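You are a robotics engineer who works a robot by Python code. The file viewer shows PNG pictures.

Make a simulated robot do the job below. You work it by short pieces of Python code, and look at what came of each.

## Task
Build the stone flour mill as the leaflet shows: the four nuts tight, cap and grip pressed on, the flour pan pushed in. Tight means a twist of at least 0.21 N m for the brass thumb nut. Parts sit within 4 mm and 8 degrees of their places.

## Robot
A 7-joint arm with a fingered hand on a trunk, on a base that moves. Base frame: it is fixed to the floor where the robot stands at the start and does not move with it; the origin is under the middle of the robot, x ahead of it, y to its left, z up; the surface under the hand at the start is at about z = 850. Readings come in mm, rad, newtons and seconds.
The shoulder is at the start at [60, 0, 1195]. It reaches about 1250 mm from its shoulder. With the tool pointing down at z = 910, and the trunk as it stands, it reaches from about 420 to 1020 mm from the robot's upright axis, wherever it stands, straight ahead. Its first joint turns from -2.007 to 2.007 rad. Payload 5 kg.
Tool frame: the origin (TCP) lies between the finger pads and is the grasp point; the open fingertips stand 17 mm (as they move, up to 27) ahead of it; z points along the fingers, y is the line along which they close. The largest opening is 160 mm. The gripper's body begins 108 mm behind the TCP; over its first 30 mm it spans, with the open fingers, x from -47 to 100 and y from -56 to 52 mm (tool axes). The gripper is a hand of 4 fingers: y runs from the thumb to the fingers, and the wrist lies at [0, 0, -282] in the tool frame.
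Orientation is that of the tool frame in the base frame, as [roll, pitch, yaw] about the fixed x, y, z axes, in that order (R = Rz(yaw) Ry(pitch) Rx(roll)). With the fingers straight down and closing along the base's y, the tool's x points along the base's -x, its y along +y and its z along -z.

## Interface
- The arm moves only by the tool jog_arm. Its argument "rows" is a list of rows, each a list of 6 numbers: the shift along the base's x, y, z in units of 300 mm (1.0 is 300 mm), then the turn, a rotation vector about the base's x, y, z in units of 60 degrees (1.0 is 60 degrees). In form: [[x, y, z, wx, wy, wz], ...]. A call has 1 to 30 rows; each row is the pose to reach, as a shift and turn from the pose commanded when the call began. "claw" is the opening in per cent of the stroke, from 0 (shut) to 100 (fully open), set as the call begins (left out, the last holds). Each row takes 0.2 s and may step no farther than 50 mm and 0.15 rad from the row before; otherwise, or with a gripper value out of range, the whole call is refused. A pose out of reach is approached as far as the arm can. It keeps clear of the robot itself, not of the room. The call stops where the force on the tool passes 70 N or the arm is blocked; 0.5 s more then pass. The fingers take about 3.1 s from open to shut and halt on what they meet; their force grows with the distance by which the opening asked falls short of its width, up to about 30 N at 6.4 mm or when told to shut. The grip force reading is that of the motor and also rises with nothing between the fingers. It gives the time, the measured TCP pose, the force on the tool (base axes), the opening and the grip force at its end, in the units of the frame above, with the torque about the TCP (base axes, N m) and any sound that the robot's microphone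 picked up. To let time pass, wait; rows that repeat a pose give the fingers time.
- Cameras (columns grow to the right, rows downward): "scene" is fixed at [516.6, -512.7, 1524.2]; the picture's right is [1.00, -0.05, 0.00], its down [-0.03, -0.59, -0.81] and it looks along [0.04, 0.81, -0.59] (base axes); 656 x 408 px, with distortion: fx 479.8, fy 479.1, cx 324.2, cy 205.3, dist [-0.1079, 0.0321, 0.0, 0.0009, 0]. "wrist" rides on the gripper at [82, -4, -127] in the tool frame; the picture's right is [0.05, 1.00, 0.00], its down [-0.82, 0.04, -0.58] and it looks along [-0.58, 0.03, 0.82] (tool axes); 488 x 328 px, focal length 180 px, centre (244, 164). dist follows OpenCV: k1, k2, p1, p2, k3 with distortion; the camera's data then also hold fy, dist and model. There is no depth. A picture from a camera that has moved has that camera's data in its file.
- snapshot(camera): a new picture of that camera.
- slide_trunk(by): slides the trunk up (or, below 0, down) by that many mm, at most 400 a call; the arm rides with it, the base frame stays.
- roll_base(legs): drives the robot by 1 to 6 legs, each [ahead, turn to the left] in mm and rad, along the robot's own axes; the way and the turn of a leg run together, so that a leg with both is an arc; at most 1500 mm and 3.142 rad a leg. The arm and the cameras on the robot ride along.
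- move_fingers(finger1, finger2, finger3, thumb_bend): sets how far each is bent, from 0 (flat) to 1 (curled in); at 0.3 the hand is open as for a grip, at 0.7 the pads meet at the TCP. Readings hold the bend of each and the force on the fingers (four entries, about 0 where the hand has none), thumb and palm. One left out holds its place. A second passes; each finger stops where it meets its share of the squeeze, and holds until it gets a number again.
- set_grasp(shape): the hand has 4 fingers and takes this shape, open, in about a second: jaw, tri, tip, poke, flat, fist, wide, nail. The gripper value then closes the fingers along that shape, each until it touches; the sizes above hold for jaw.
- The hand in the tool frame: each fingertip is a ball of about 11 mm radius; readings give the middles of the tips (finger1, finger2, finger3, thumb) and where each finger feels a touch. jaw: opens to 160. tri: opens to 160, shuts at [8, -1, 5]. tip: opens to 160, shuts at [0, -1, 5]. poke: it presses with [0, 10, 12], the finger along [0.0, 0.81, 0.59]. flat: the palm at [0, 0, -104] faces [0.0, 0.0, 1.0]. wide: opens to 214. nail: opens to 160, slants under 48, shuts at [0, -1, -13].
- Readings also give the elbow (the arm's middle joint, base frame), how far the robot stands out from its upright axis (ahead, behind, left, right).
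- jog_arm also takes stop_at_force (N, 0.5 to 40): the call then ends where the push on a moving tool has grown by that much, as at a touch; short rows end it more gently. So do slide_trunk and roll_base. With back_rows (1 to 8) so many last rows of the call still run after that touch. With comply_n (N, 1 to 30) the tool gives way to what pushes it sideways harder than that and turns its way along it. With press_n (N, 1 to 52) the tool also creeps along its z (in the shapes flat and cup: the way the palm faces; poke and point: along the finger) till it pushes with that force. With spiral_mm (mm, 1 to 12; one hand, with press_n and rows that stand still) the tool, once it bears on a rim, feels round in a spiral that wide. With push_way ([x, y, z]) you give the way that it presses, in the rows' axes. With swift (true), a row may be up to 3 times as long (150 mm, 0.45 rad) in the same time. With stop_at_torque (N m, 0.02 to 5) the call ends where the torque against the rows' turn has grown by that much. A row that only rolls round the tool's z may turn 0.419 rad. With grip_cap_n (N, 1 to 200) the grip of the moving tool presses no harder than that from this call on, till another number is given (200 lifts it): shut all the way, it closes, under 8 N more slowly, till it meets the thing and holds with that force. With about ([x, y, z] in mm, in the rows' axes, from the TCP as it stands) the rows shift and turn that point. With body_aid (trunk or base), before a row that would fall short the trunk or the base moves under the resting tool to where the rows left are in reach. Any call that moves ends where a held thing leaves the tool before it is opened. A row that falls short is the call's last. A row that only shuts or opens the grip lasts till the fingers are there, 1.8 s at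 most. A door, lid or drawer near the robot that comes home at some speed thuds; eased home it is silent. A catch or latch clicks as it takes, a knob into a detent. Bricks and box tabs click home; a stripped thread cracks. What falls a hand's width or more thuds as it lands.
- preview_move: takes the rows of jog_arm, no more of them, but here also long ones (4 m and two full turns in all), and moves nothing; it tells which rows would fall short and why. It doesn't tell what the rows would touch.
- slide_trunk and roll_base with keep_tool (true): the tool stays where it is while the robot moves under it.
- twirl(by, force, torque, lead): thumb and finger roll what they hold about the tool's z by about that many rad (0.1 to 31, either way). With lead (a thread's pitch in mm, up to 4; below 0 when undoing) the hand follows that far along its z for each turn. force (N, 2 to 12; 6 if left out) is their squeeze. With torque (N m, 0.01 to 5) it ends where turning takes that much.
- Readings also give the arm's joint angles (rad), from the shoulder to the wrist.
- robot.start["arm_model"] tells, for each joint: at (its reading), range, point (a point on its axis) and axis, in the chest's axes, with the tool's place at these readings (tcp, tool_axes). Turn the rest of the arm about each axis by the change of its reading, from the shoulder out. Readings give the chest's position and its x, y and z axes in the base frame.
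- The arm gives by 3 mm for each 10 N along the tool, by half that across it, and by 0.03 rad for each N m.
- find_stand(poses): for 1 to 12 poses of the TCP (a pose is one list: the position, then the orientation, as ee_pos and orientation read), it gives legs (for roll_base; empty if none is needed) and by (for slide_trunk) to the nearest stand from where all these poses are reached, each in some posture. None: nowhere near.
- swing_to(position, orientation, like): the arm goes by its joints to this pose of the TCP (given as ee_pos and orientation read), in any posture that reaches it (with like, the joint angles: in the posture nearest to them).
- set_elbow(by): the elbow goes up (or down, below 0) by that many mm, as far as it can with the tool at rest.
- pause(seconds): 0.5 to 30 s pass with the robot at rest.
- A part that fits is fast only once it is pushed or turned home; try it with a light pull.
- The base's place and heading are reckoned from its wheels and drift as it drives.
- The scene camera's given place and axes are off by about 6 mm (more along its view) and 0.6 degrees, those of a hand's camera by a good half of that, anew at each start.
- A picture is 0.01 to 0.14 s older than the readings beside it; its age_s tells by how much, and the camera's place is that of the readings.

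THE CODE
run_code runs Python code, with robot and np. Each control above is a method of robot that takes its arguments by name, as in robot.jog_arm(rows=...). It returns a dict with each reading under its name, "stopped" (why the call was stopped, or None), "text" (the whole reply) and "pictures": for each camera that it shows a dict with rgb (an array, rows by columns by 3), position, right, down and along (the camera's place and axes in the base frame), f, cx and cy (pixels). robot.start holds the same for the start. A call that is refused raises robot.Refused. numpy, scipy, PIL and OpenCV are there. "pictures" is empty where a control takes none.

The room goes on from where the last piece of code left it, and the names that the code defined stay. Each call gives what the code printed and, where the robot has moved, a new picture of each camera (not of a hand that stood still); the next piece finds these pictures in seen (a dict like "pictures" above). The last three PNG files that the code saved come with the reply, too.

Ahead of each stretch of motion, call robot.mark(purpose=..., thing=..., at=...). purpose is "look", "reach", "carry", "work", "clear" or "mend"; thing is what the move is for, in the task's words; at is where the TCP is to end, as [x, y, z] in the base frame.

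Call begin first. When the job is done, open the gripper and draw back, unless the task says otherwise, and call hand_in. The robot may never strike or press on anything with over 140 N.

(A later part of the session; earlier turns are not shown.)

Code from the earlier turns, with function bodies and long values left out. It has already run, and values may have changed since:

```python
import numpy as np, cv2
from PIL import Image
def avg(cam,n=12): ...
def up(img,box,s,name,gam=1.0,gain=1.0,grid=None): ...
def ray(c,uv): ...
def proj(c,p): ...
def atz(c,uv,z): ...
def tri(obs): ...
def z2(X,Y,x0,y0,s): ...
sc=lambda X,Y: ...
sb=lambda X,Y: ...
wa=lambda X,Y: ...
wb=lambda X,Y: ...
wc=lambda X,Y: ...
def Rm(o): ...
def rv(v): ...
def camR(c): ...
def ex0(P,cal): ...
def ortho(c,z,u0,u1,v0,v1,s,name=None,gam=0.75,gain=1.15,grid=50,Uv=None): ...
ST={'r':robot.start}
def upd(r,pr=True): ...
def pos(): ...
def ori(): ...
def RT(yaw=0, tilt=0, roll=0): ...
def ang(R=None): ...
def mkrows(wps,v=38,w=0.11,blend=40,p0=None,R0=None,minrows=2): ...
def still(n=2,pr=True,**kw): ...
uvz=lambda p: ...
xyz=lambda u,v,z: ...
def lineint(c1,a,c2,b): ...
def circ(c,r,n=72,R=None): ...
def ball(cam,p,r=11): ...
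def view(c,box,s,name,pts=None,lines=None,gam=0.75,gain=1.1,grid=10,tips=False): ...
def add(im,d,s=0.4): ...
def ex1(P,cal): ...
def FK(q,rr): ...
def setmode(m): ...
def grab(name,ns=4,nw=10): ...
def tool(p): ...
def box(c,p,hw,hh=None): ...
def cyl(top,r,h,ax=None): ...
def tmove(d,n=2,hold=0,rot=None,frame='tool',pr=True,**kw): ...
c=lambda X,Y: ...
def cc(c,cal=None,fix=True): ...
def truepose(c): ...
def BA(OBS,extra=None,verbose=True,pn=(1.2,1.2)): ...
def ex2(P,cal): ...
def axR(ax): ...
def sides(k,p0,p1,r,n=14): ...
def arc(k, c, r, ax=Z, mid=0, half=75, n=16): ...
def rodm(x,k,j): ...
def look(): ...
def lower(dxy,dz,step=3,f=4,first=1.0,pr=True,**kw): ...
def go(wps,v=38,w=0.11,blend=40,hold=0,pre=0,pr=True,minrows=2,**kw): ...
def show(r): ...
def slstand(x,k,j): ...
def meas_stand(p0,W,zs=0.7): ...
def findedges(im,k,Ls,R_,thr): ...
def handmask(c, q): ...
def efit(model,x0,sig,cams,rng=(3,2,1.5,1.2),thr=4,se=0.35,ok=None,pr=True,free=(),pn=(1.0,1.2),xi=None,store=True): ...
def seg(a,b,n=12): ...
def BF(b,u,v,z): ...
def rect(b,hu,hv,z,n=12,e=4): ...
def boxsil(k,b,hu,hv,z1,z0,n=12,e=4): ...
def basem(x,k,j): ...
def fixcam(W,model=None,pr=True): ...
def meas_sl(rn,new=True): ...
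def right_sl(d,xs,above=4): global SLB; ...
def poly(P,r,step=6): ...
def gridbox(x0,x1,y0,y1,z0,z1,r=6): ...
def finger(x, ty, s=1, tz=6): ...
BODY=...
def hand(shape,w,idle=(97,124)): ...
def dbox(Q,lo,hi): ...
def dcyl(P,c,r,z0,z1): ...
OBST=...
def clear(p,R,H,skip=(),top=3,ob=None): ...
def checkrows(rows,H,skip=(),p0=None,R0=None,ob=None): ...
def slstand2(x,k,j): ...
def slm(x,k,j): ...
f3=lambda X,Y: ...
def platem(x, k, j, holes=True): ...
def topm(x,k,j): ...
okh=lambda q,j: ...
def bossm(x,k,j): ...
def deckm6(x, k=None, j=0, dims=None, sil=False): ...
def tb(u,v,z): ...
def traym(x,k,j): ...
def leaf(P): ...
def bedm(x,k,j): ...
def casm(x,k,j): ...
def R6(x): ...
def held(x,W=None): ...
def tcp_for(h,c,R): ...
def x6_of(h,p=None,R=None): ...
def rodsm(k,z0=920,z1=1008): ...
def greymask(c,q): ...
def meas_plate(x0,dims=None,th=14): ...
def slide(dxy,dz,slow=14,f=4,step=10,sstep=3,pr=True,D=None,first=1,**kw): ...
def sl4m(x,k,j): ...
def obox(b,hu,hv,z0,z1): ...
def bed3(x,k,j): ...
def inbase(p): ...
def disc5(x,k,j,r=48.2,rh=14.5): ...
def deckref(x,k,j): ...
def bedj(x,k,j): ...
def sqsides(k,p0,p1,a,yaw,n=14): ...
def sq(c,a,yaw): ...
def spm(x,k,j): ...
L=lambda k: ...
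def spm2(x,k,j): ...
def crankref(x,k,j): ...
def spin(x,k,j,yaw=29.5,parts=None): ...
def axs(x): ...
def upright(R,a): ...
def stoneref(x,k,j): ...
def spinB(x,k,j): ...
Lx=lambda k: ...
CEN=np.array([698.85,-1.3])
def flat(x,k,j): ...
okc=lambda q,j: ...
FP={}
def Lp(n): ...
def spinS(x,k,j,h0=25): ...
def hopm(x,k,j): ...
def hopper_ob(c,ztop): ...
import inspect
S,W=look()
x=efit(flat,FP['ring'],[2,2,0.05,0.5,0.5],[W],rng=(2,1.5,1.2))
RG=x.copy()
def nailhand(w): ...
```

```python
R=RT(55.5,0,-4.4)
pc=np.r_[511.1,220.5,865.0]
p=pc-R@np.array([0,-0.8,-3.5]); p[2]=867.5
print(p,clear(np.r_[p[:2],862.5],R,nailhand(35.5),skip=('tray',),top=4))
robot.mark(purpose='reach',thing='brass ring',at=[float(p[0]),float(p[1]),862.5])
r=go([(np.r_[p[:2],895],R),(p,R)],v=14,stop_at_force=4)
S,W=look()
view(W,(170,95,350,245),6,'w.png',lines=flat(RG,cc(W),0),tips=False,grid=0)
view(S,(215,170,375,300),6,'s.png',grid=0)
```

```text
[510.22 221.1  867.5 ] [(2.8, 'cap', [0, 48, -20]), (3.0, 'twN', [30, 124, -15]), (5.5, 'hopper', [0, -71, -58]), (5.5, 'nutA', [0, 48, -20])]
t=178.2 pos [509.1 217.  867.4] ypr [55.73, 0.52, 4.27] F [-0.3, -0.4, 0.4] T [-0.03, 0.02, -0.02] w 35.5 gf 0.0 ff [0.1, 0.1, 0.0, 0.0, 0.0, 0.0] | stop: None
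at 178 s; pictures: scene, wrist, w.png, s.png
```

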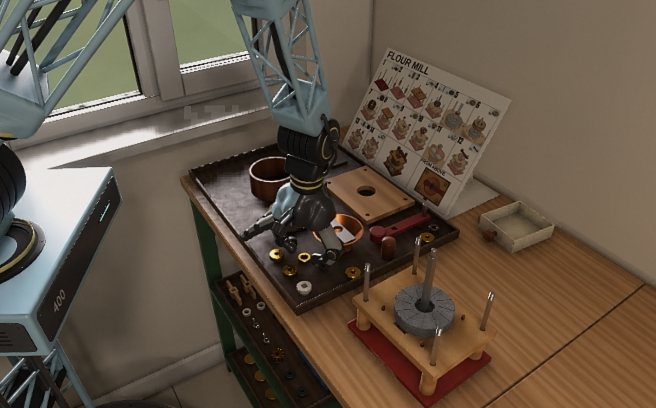

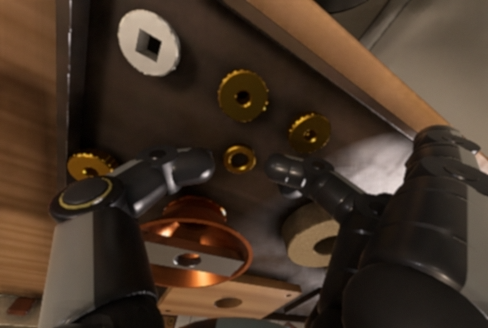

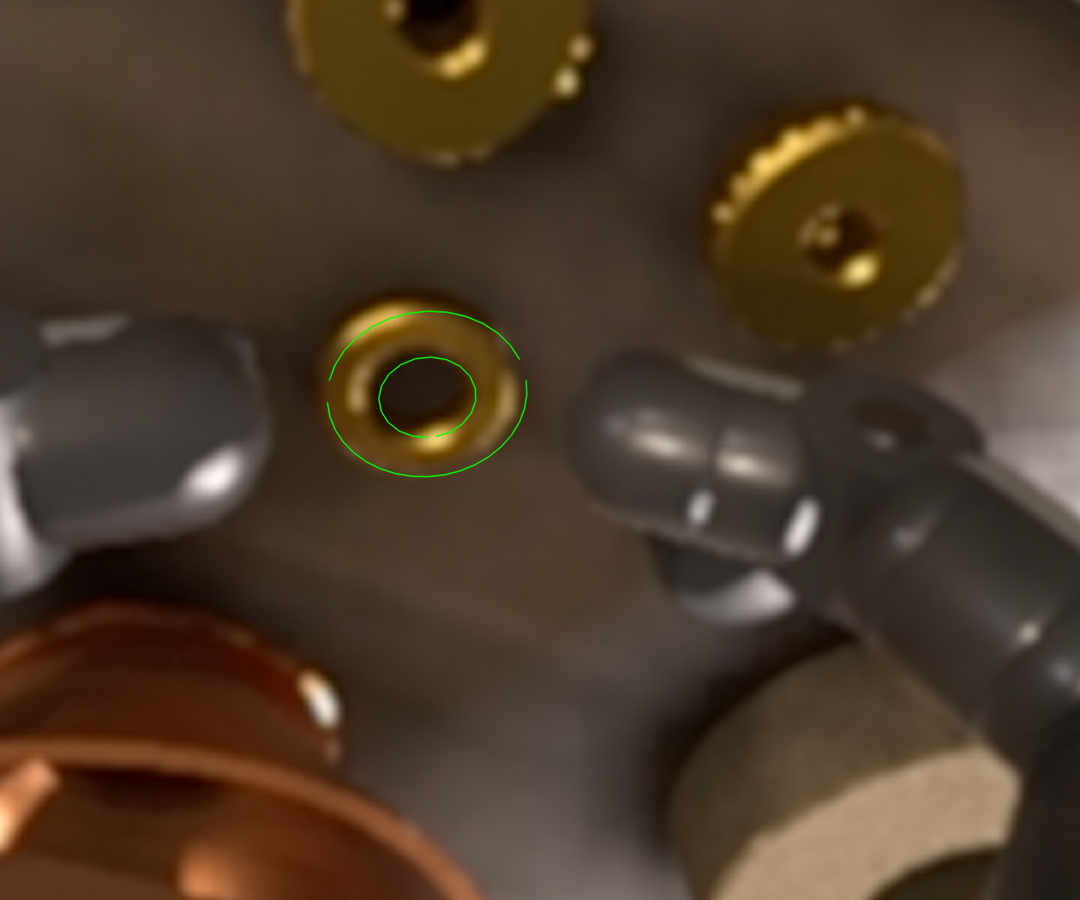

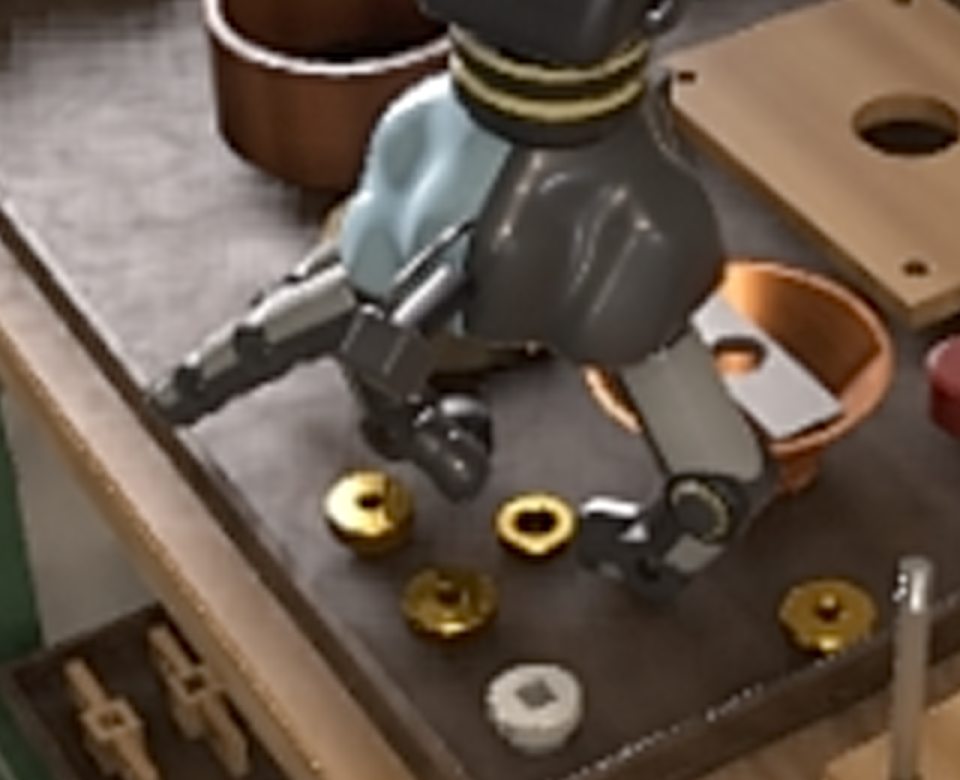

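```python
x=efit(flat,RG,[2,2,0.05,0.3,0.3],[W],rng=(2,1.5,1.2))
print('ring in tool',ori().T@(np.r_[x[:2],865]-pos()))
print(pos()+ori()@[30,124.5,-15.3], np.array(ST['r']['fingertips']).round(1))
view(W,(190,115,300,205),10,'w.png',lines=flat(x,cc(W),0)+[seg(pos()+ori()@[0,-30,-13],pos()+ori()@[0,28,-12])],tips=True,grid=0)
print(ST['r']['text'])
```

```text
fit [511.76 219.16 867.59  13.48   6.9 ] sd [0.14 0.13 0.05 0.12 0.13] n 48 mad 0.27 []
ring in tool [-3.3  -1.16  2.29]
[390.68 261.67 892.2 ] [[ 29.6 125.4 -15.4]
 [ -0.4  27.8 -11.7]
 [-29.8 124.1 -15.2]
 [ -0.2 -30.3 -13.9]]
clock: 178.2
ee_pos: [509.1, 217.0, 867.4]
orientation: [3.067, -0.009, -2.169]
wrist_force: [-0.3, -0.4, 0.4]
ft_torque: [-0.03, 0.02, -0.02]
grip_width: 35.5
grip_force: 0.0
shape: nail
bend: [0.01, 0.66, 0.01, 0.51]
finger forces: [0.1, 0.1, 0.0, 0.0, 0.0, 0.0]
fingertips: [[29.6, 125.4, -15.4], [-0.4, 27.8, -11.7], [-29.8, 124.1, -15.2], [-0.2, -30.3, -13.9]]
joint angles: [0.016, 0.7, 0.508, 2.199, -0.651, 0.44, -1.538]
elbow: [408.6, 16.0, 1548.5]
joints allow a turn about the tool's z of: [6.283, -1.92]
trunk travel left (down, up): [-550.0, 440.0]
robot x, y, heading: [-3.8, -1.0, -0.002]
stands out: [598.0, 310.0, 350.0, 350.0]
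chest position: [0.4, 1.4, 1194.3]
chest axes: [[1.0, 0.0, -0.0001], [0.0, 1.0, -0.0002], [0.0001, 0.0002, 1.0]]
at 178 s; pictures: w.png
```

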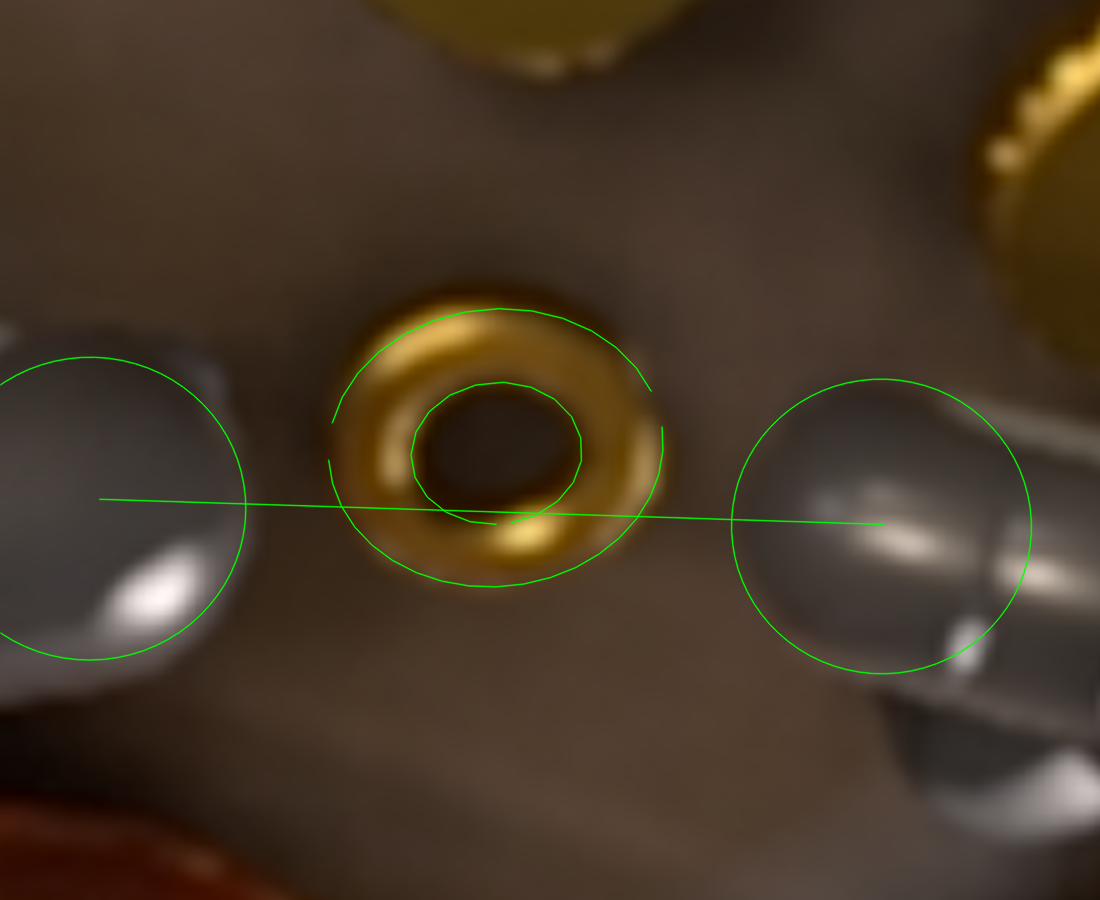

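```python
p=np.r_[x[:2],865]-ori()@np.array([-0.3,-0.6,-3.]); d=p-pos(); print(d)
rows=[[d[0]*0.6/300,d[1]*0.6/300,-1/300,0,0,0],[d[0]/300,d[1]/300,-2.5/300,0,0,0]]
upd(robot.jog_arm(rows=rows))
still(4,press_n=3)
S,W=look()
x2=efit(flat,x,[2,2,0.05,0.3,0.3],[W],rng=(2,1.5,1.2))
print('ring in tool',ori().T@(np.r_[x2[:2],865]-pos()))
view(W,(190,115,300,205),10,'w.png',lines=flat(x2,cc(W),0),grid=0)
print(np.array(ST['r']['fingertips']).round(1))
```

```text
[ 1.8   2.35 -5.34]
t=178.8 pos [510.8 220.1 864.9] ypr [55.73, 0.52, 4.27] F [0.6, 0.1, -0.1] T [-0.01, 0.02, -0.01] w 35.5 gf 0.1 ff [0.0, 0.1, 0.1, 0.0, 0.1, 0.0] | stop: None
t=179.9 pos [511.1 219.5 861.6] ypr [55.73, 0.52, 4.27] F [-0.17, 0.15, -0.15] T [0.02, -0.01, 0.04] w 35.5 gf 0.1 ff [0.0, 0.1, 0.0, 0.0, 0.0, 0.1] | stop: None
fit [510.83 218.81 867.59  13.3    7.03] sd [0.13 0.13 0.05 0.12 0.12] n 48 mad 0.25 []
ring in tool [ 0.75  0.09 -3.4 ]
[[ 29.6 125.4 -15.4]
 [ -0.4  27.8 -11.7]
 [-29.8 124.1 -15.2]
 [ -0.2 -30.3 -13.9]]
at 180 s; pictures: scene, wrist, w.png
```

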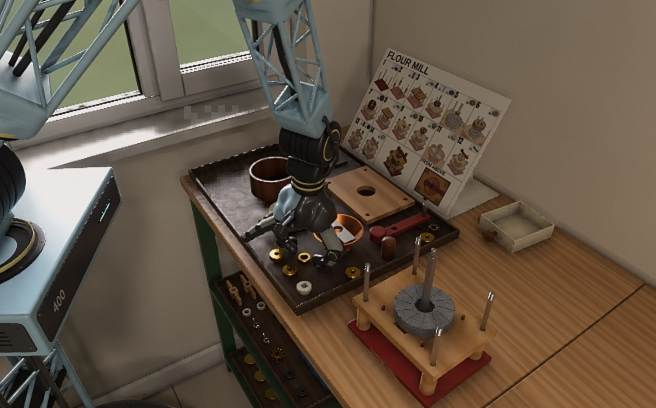

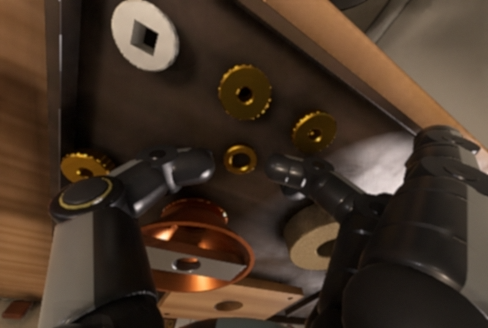

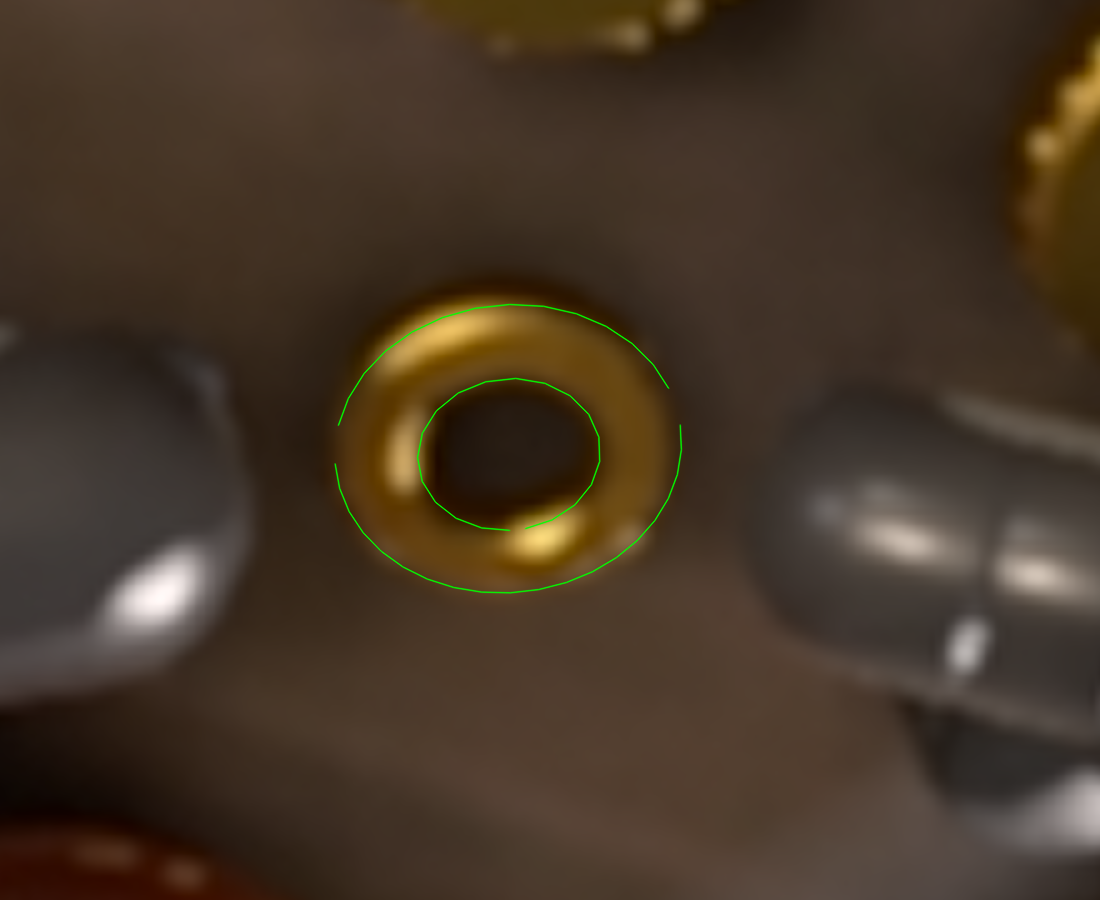

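```python
still(4,press_n=3)
print(np.array(ST['r']['fingertips']).round(1))
```

```text
t=181.2 pos [510.6 220.5 859.5] ypr [55.73, 0.52, 4.16] F [0.24, -0.28, 0.92] T [-0.06, -0.08, -0.04] w 35.6 gf 0.1 ff [0.0, 0.0, 0.0, 0.0, 2.4, 0.0] | stop: None
    {'touch': [None, None, None, [-0.2, -31.9, -1.1]]}
[[ 29.6 125.4 -15.4]
 [ -0.4  27.8 -11.7]
 [-29.8 124.1 -15.2]
 [ -0.2 -30.3 -13.9]]
at 181 s; pictures: scene, wrist
```

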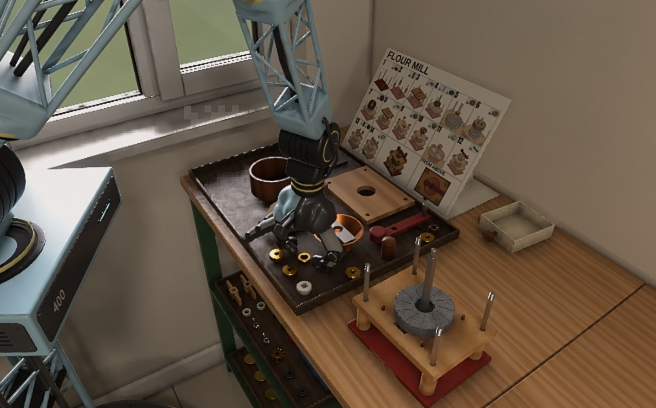

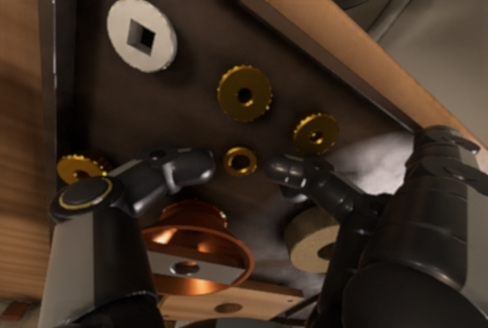

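```python
still(5,claw=0,grip_cap_n=5,press_n=3)
print(np.array(ST['r']['fingertips']).round(1), ST['r']['bend'])
S,W=look()
view(W,(190,115,300,205),10,'w.png',grid=0)
view(S,(215,170,375,300),6,'s.png',grid=0)
```

```text
t=183.5 pos [510.3 220.7 859.8] ypr [55.5, 0.52, 5.13] F [-0.73, 0.95, 4.11] T [0.19, 0.44, 0.0] w 17.5 gf 5.2 ff [3.5, 3.6, 0.6, 0.0, 3.6, 0.1] | stop: None
    {'touch': [[30.1, 119.2, -1.7], [2.3, 8.9, -4.0], [-29.6, 101.7, 10.0], [-2.6, -14.4, -5.2]]}
[[ 30.3 119.8  -9.9]
 [ -0.2  16.5 -12.3]
 [-31.  102.4   1.9]
 [  0.5 -24.6 -13.7]] [0.06, 0.72, 0.2, 0.55]
at 183 s; pictures: scene, wrist, w.png, s.png
```

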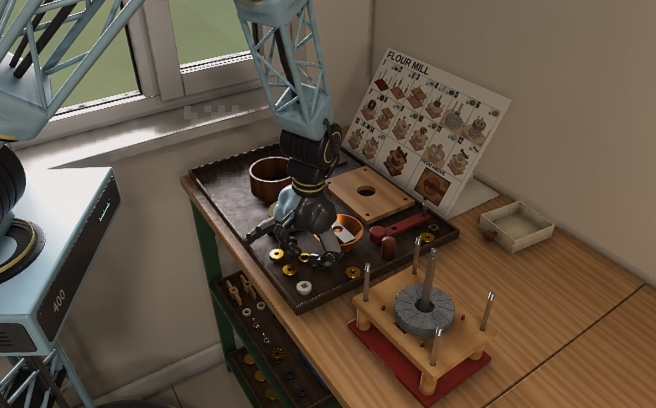

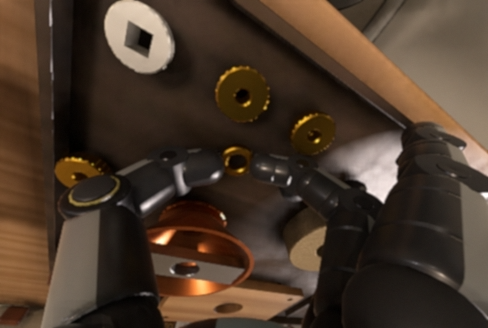

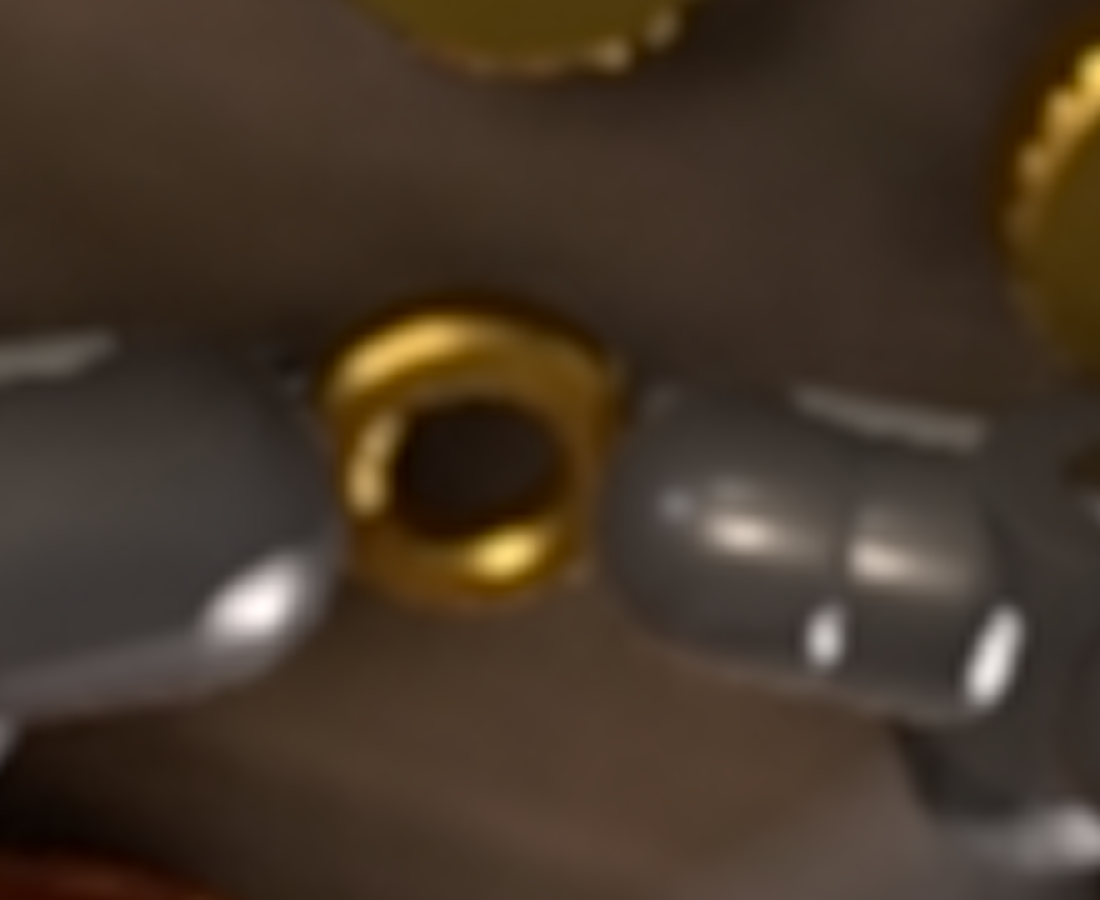

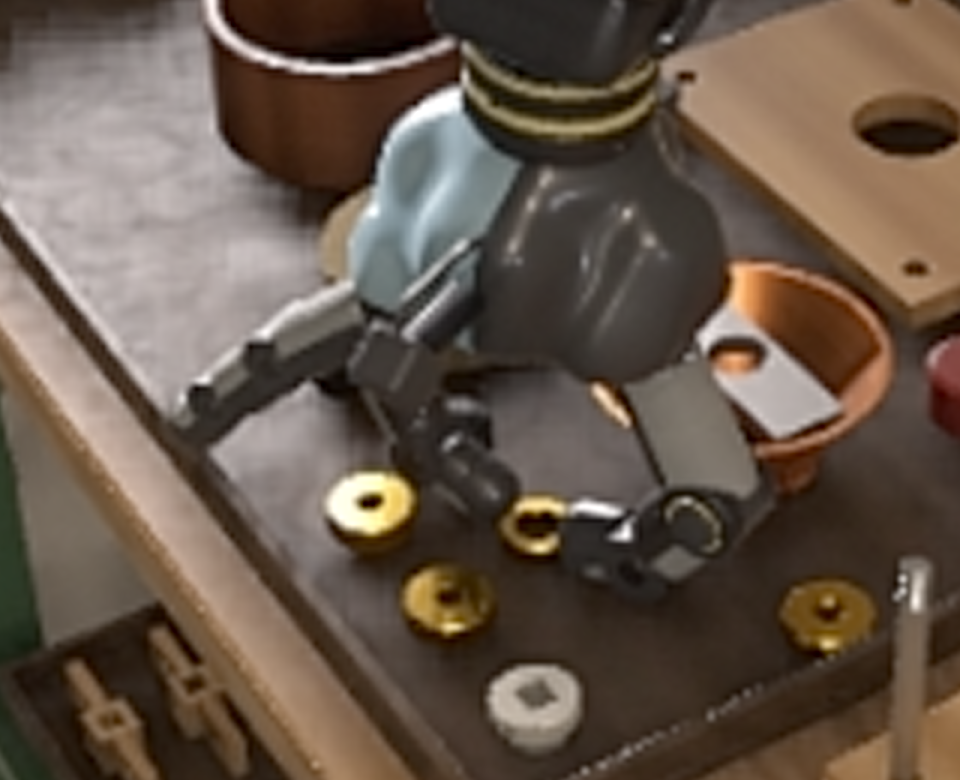

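```python
robot.mark(purpose='carry',thing='brass ring',at=[699,-1,972])
upd(robot.jog_arm(rows=[[0,0,z/300,0,0,0] for z in (5,13,21,31,43,55)]))
print(np.array(ST['r']['fingertips']).round(1), ST['r']['bend'])
S,W=look()
view(W,(190,115,300,205),10,'w.png',grid=0)
view(S,(215,150,375,280),6,'s.png',grid=0)
```

```text
t=185.0 pos [510.  220.  913.7] ypr [55.55, 0.29, 4.33] F [0.3, -0.4, 0.1] T [0.01, 0.0, 0.0] w 14.0 gf 4.4 ff [0.0, 4.8, 0.1, 0.1, 4.7, 0.1] | stop: None
    {'touch': [None, [-1.0, 10.1, -2.1], None, [-1.6, -13.6, -2.5]]}
[[ 29.6 101.2   2.1]
 [  0.4  17.1 -11.4]
 [-29.   99.8   1.3]
 [  0.4 -23.  -14. ]] [0.21, 0.72, 0.23, 0.55]
at 185 s; pictures: scene, wrist, w.png, s.png
```

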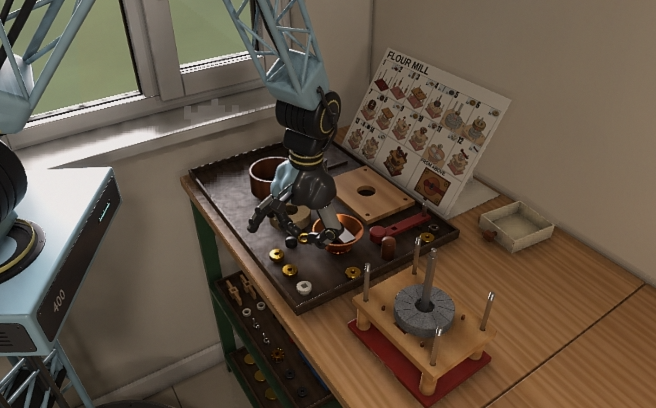

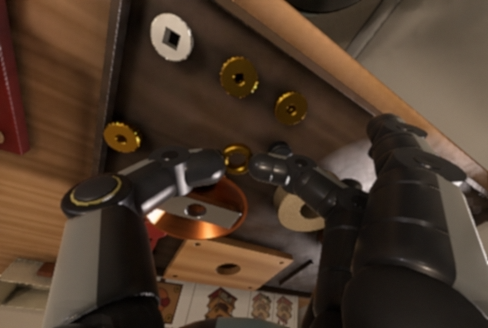

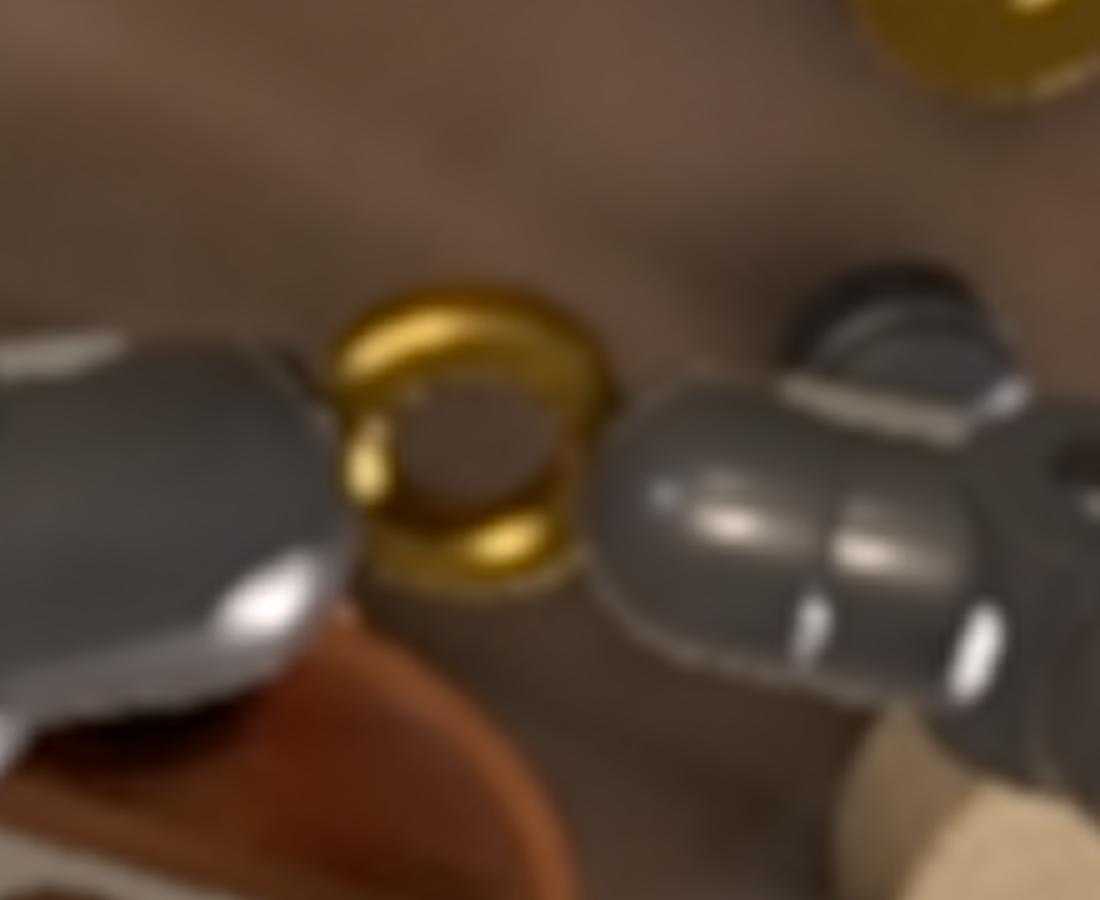

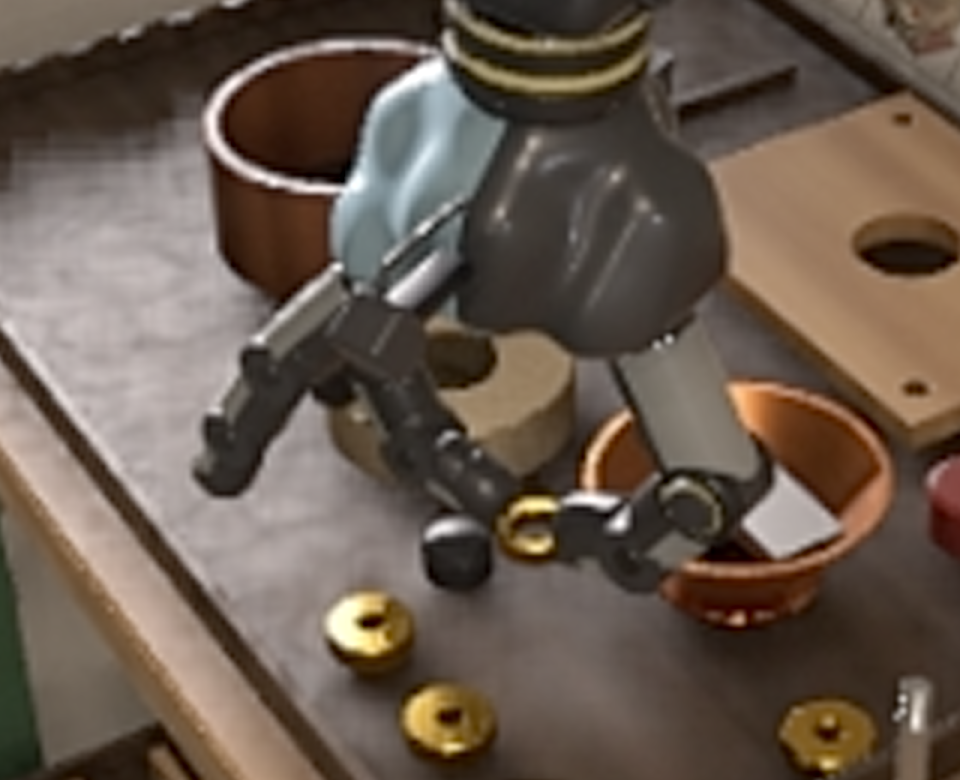

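```python
def ringm(x,k,j,ro=13,ri=7.4,t=4):
    ax=np.array([x[3],x[4],100.]); ax/=np.linalg.norm(ax); c=np.array(x[:3]); t=x[5]; ro=x[6]; ri=x[7]
    top=c+ax*t/2; bot=c-ax*t/2
    return [arc(k,top,ro,ax,180,80,16),arc(k,bot,ro,ax,0,80,16),arc(k,top,ri,ax,0,70,12),arc(k,bot,ri,ax,180,70,12)]
c0=pos()+ori()@np.array([0,-2,-1.])
x=efit(ringm,[*c0,0,0,4,13,7.4],[1.5,1.5,1.5,15,8,1,0.3,0.4],[W,S],rng=(2,1.5,1.2),ok=lambda q,j:greymask(W,q)|True if j==0 else np.ones(len(q),bool))
print(ori().T@(x[:3]-pos()))
a=view(W,(210,135,265,185),12,None,lines=ringm(x,cc(W),0),grid=0); b=view(S,box(S,c0,15,12.5),24,None,lines=ringm(x,cc(S),1),grid=0)
Image.fromarray(np.hstack([a[:576],b[:576]])).save('w.png')
```

```text
fit [512.81 219.32 914.06  -0.68   3.05   3.62  12.89   7.17] sd [0.21 0.4  0.56 2.83 3.17 0.58 0.2  0.23] n 73 mad 0.21 []
[-1.03 -2.67 -0.57]
at 185 s; pictures: w.png
```

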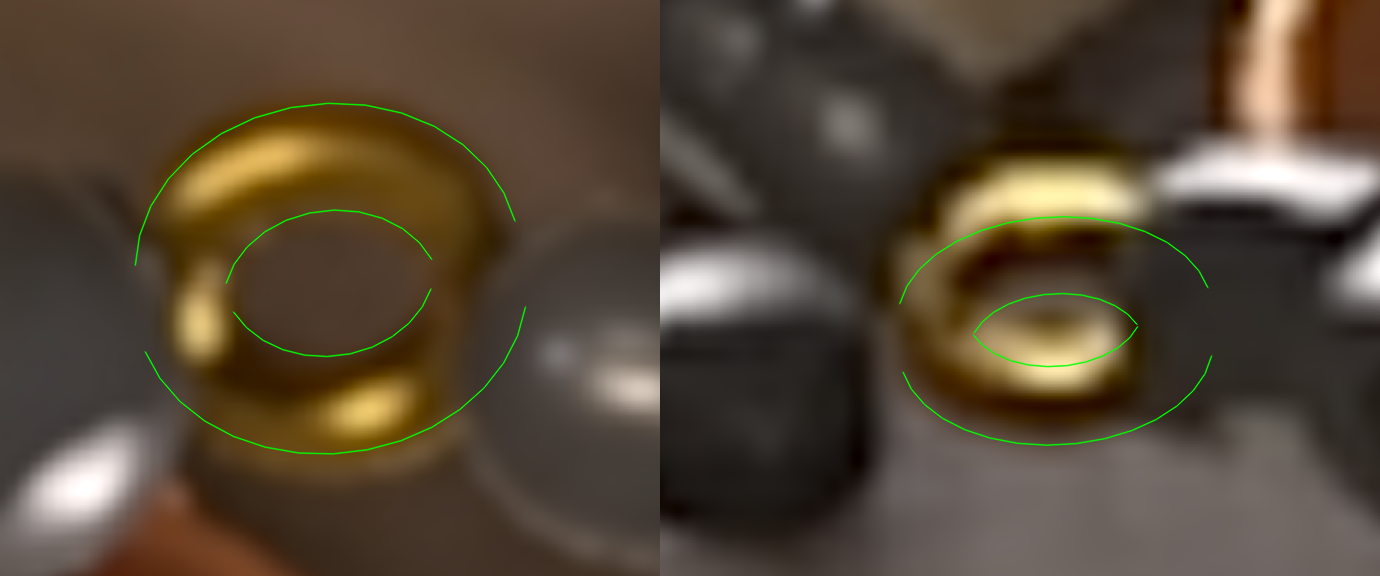

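```python
def nailheld(w=16):
    fy=w/2+9; ty=w/2+15
    H=list(BODY)
    H+=poly([(0,38,-108),(0,fy+40,-48)],13)+poly([(0,fy+40,-48),(0,fy+21,-19)],11.5)+poly([(0,fy+21,-19),(0,fy,-11.7)],10.3)
    H+=poly([(0,-40,-108),(0,-ty-44,-52)],16)+poly([(0,-ty-44,-52),(0,-ty-21,-20)],14)+poly([(0,-ty-21,-20),(0,-ty,-12.9)],12.5)
    for x in (30,-30): H+=finger(x,100,1,2)
    return np.array(H)
R=RT(31.8,0,-2.5); hr=np.array([-1.2,-2.2,-2.])
p=np.r_[CEN,1081]-R@hr
wps=[(np.array([530,205,1010.]),RT(52,0,-4)),(np.array([640,70,1094.]),RT(37,0,-3)),(p+[-8,10,9],R),(p,R)]
rows=mkrows(wps,v=34,blend=[60,40,6]); print(len(rows),checkrows(rows,nailheld()))
go(wps,v=34,blend=[60,40,6])
S,W=look()
view(W,(160,100,330,240),6,'w.png',pts={'t':np.r_[CEN,1069]},grid=0)
view(S,box(S,np.r_[CEN,1069],50,45),10,'s.png',pts={'t':np.r_[CEN,1069]},grid=0)
```

```text
14 [(12.6, 13, 'spindle', [0, -23, -13]), (13.5, 0, 'hopper', [0, -23, -13]), (14.1, 12, 'spindle', [0, -23, -13])]
t=188.3 pos [ 697.7   -1.5 1079.2] ypr [32.12, -0.06, 2.84] F [0.0, 0.4, -0.8] T [-0.03, 0.01, -0.01] w 14.0 gf 5.2 ff [0.1, 4.9, 0.0, 0.0, 4.9, 0.0] | stop: None
    {'touch': [None, [-0.8, 10.7, -2.7], None, [-0.5, -14.4, -2.2]]}
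at 188 s; pictures: scene, wrist, w.png, s.png
```

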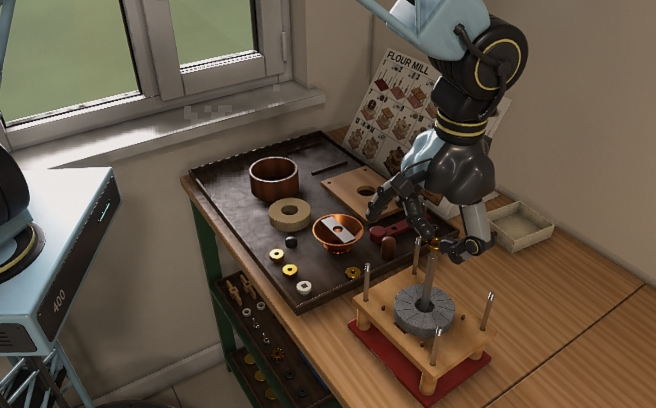

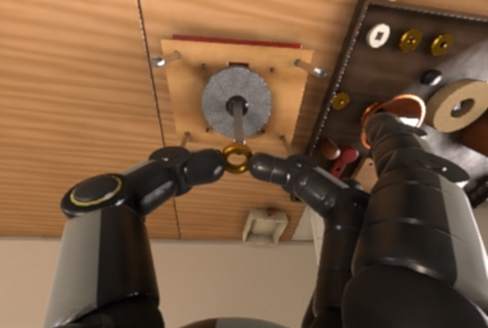

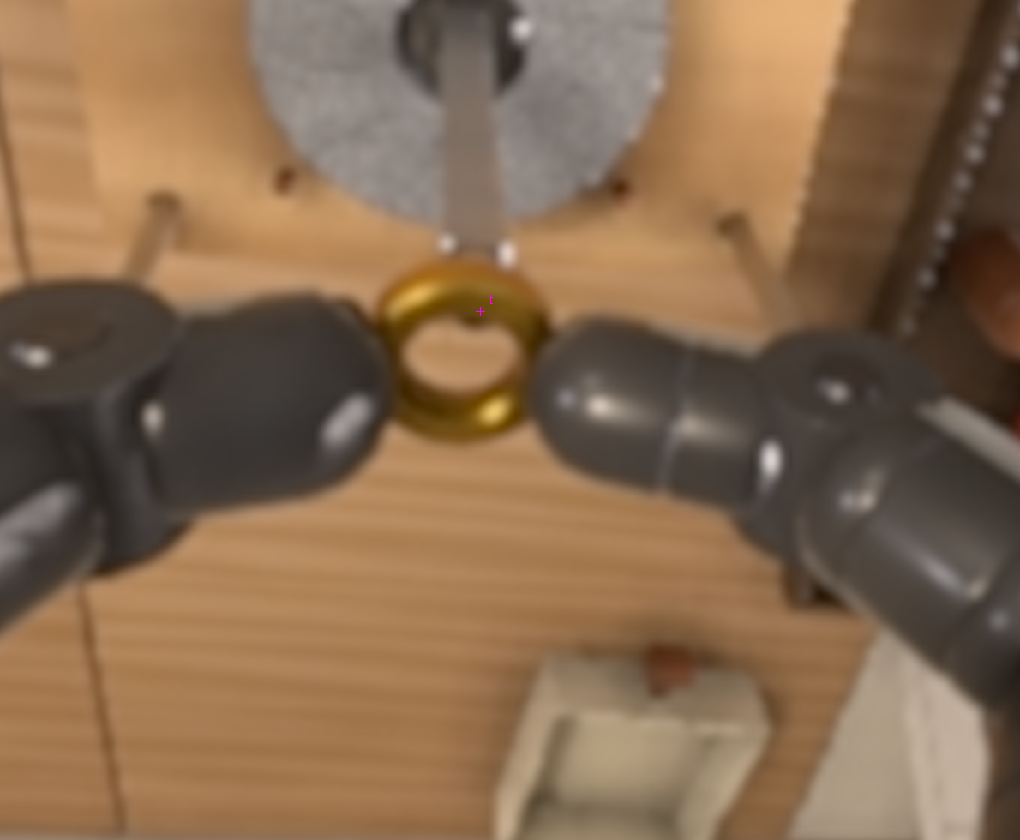

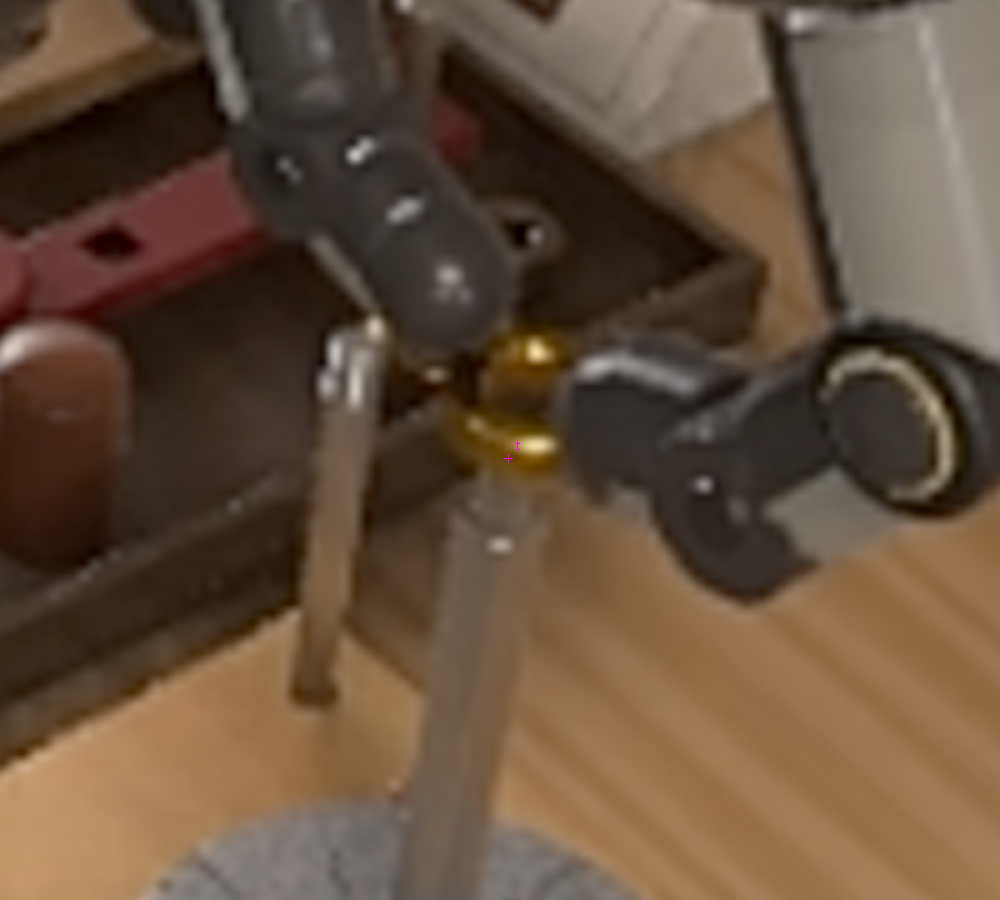

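```python
fixcam(W,deckref)
def spinW(x,k,j,z0=965,z1=1054):
    b=np.r_[CEN,938]; t=np.r_[x[:2],1069]; P=lambda z:b+(t-b)*(z-938)/131
    return sqsides(k,P(z0),P(z1),4.85,31.9,24)
sp=efit(spinW,CEN,[0.7,0.7],[W,S],ok=lambda q,j:handmask(W,q)|True if j==0 else np.ones(len(q),bool))
tp,tR=truepose(W); c0=tp+tR@hr
def ringW(x,k,j):
    xx=np.r_[tp+tR@np.array([x[0],x[1],x[2]]),x[3],x[4],x[5],x[6],x[7]]
    ax=np.array([xx[3],xx[4],100.]); ax/=np.linalg.norm(ax); c=xx[:3]; t=xx[5]; ro=xx[6]; ri=xx[7]
    top=c+ax*t/2; bot=c-ax*t/2
    return [arc(k,top,ro,ax,180,45,16),arc(k,bot,ro,ax,0,65,16),arc(k,top,ri,ax,0,75,12),arc(k,bot,ri,ax,180,75,12)]
x=efit(ringW,[*hr,0,0,4,13,7.4],[1.5,1.5,0.5,10,4,1,0.3,0.4],[W],rng=(2,1.5,1.2))
c=tp+tR@x[:3]; print('ring',c,'offset',sp-c[:2], 'tool',tR.T@np.r_[sp-c[:2],0])
view(W,(200,110,280,185),12,'w.png',lines=ringW(x,cc(W),0)+spinW(sp,cc(W),0)+[circ(np.r_[sp,1069],4),sq(np.r_[sp,1057.5],5,31.9)],grid=0)
```

```text
fit [0.] sd [1.] n 131 mad 0.22 [[0.23, 0.72, 0.34]]
fit [699.22  -1.43] sd [0.31 0.36] n 85 mad 0.29 []
fit [-0.43 -3.3  -1.98 -0.46  0.65  4.82 13.04  7.55] sd [0.34 0.13 0.48 3.13 2.32 0.57 0.2  0.21] n 52 mad 0.1 []
ring [ 700.1    -3.43 1081.36] offset [-0.89  2.01] tool [-0.32  2.17  0.11]
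at 188 s; pictures: w.png
```

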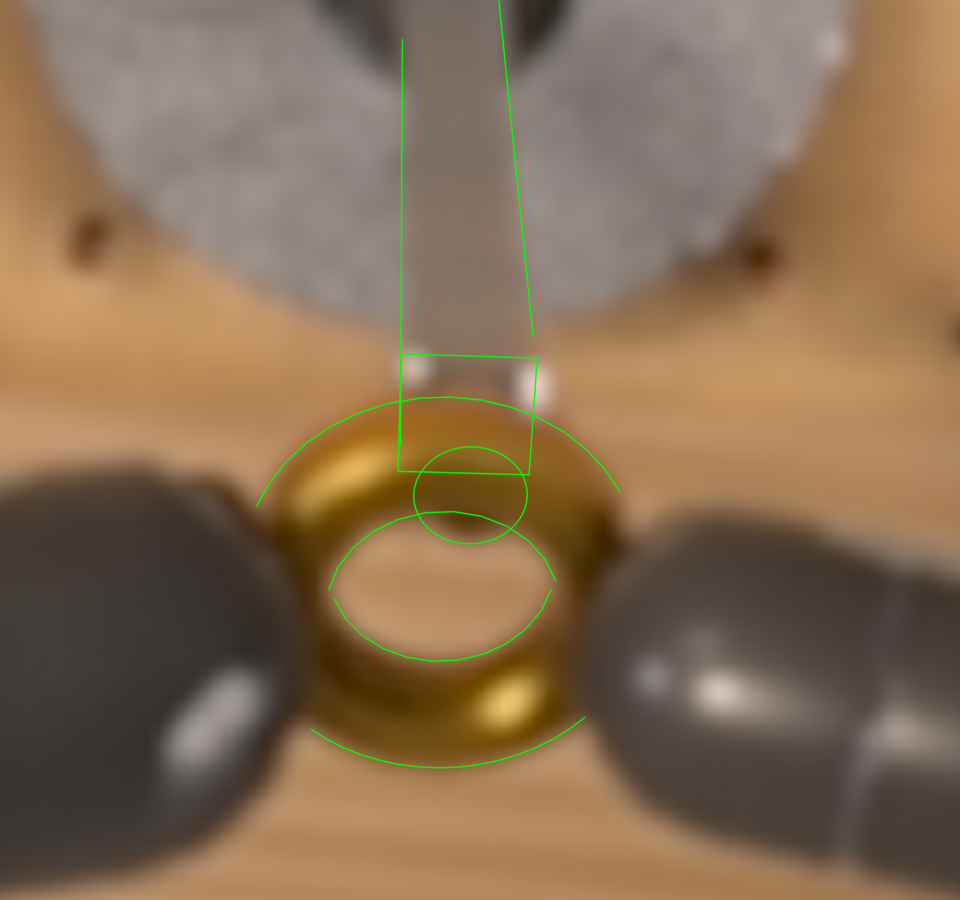

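```python
hr=x[:3].copy(); xr=x.copy()
d=sp-c[:2]
rows=[[d[0]/300,d[1]/300,-z/300,0,0,0] for z in (2,6,11,15,18)]
upd(robot.jog_arm(rows=rows,stop_at_force=2))
S,W=look()
fixcam(W,deckref); tp,tR=truepose(W)
sp=efit(spinW,sp,[0.5,0.5],[W,S])
c=tp+tR@hr; print('ring',c,'offset',sp-c[:2], 'tool',tR.T@np.r_[sp-c[:2],0])
view(W,(200,110,280,185),12,'w.png',lines=ringW(xr,cc(W),0)+spinW(sp,cc(W),0)+[circ(np.r_[sp,1069],4),sq(np.r_[sp,1057.5],5,31.9)],grid=0)
view(S,box(S,np.r_[CEN,1069],30,25),16,'s.png',grid=0)
```

```text
t=189.6 pos [ 698.2    1.6 1059.5] ypr [31.72, 0.0, 2.73] F [0.8, -0.1, -0.2] T [0.0, 0.03, -0.04] w 14.0 gf 5.4 ff [0.1, 5.0, 0.0, 0.1, 4.9, 0.0] | stop: None
    {'touch': [None, [-0.3, 10.2, -2.8], None, [-1.4, -13.6, -1.4]]}
fit [0.] sd [1.] n 122 mad 0.17 [[-1.34, 0.89, 1.08]]
fit [699.2   -1.68] sd [0.28 0.29] n 84 mad 0.24 []
ring [ 699.02   -0.17 1062.4 ] offset [ 0.19 -1.51] tool [ 0.64 -1.38 -0.07]
at 190 s; pictures: scene, wrist, w.png, s.png
```

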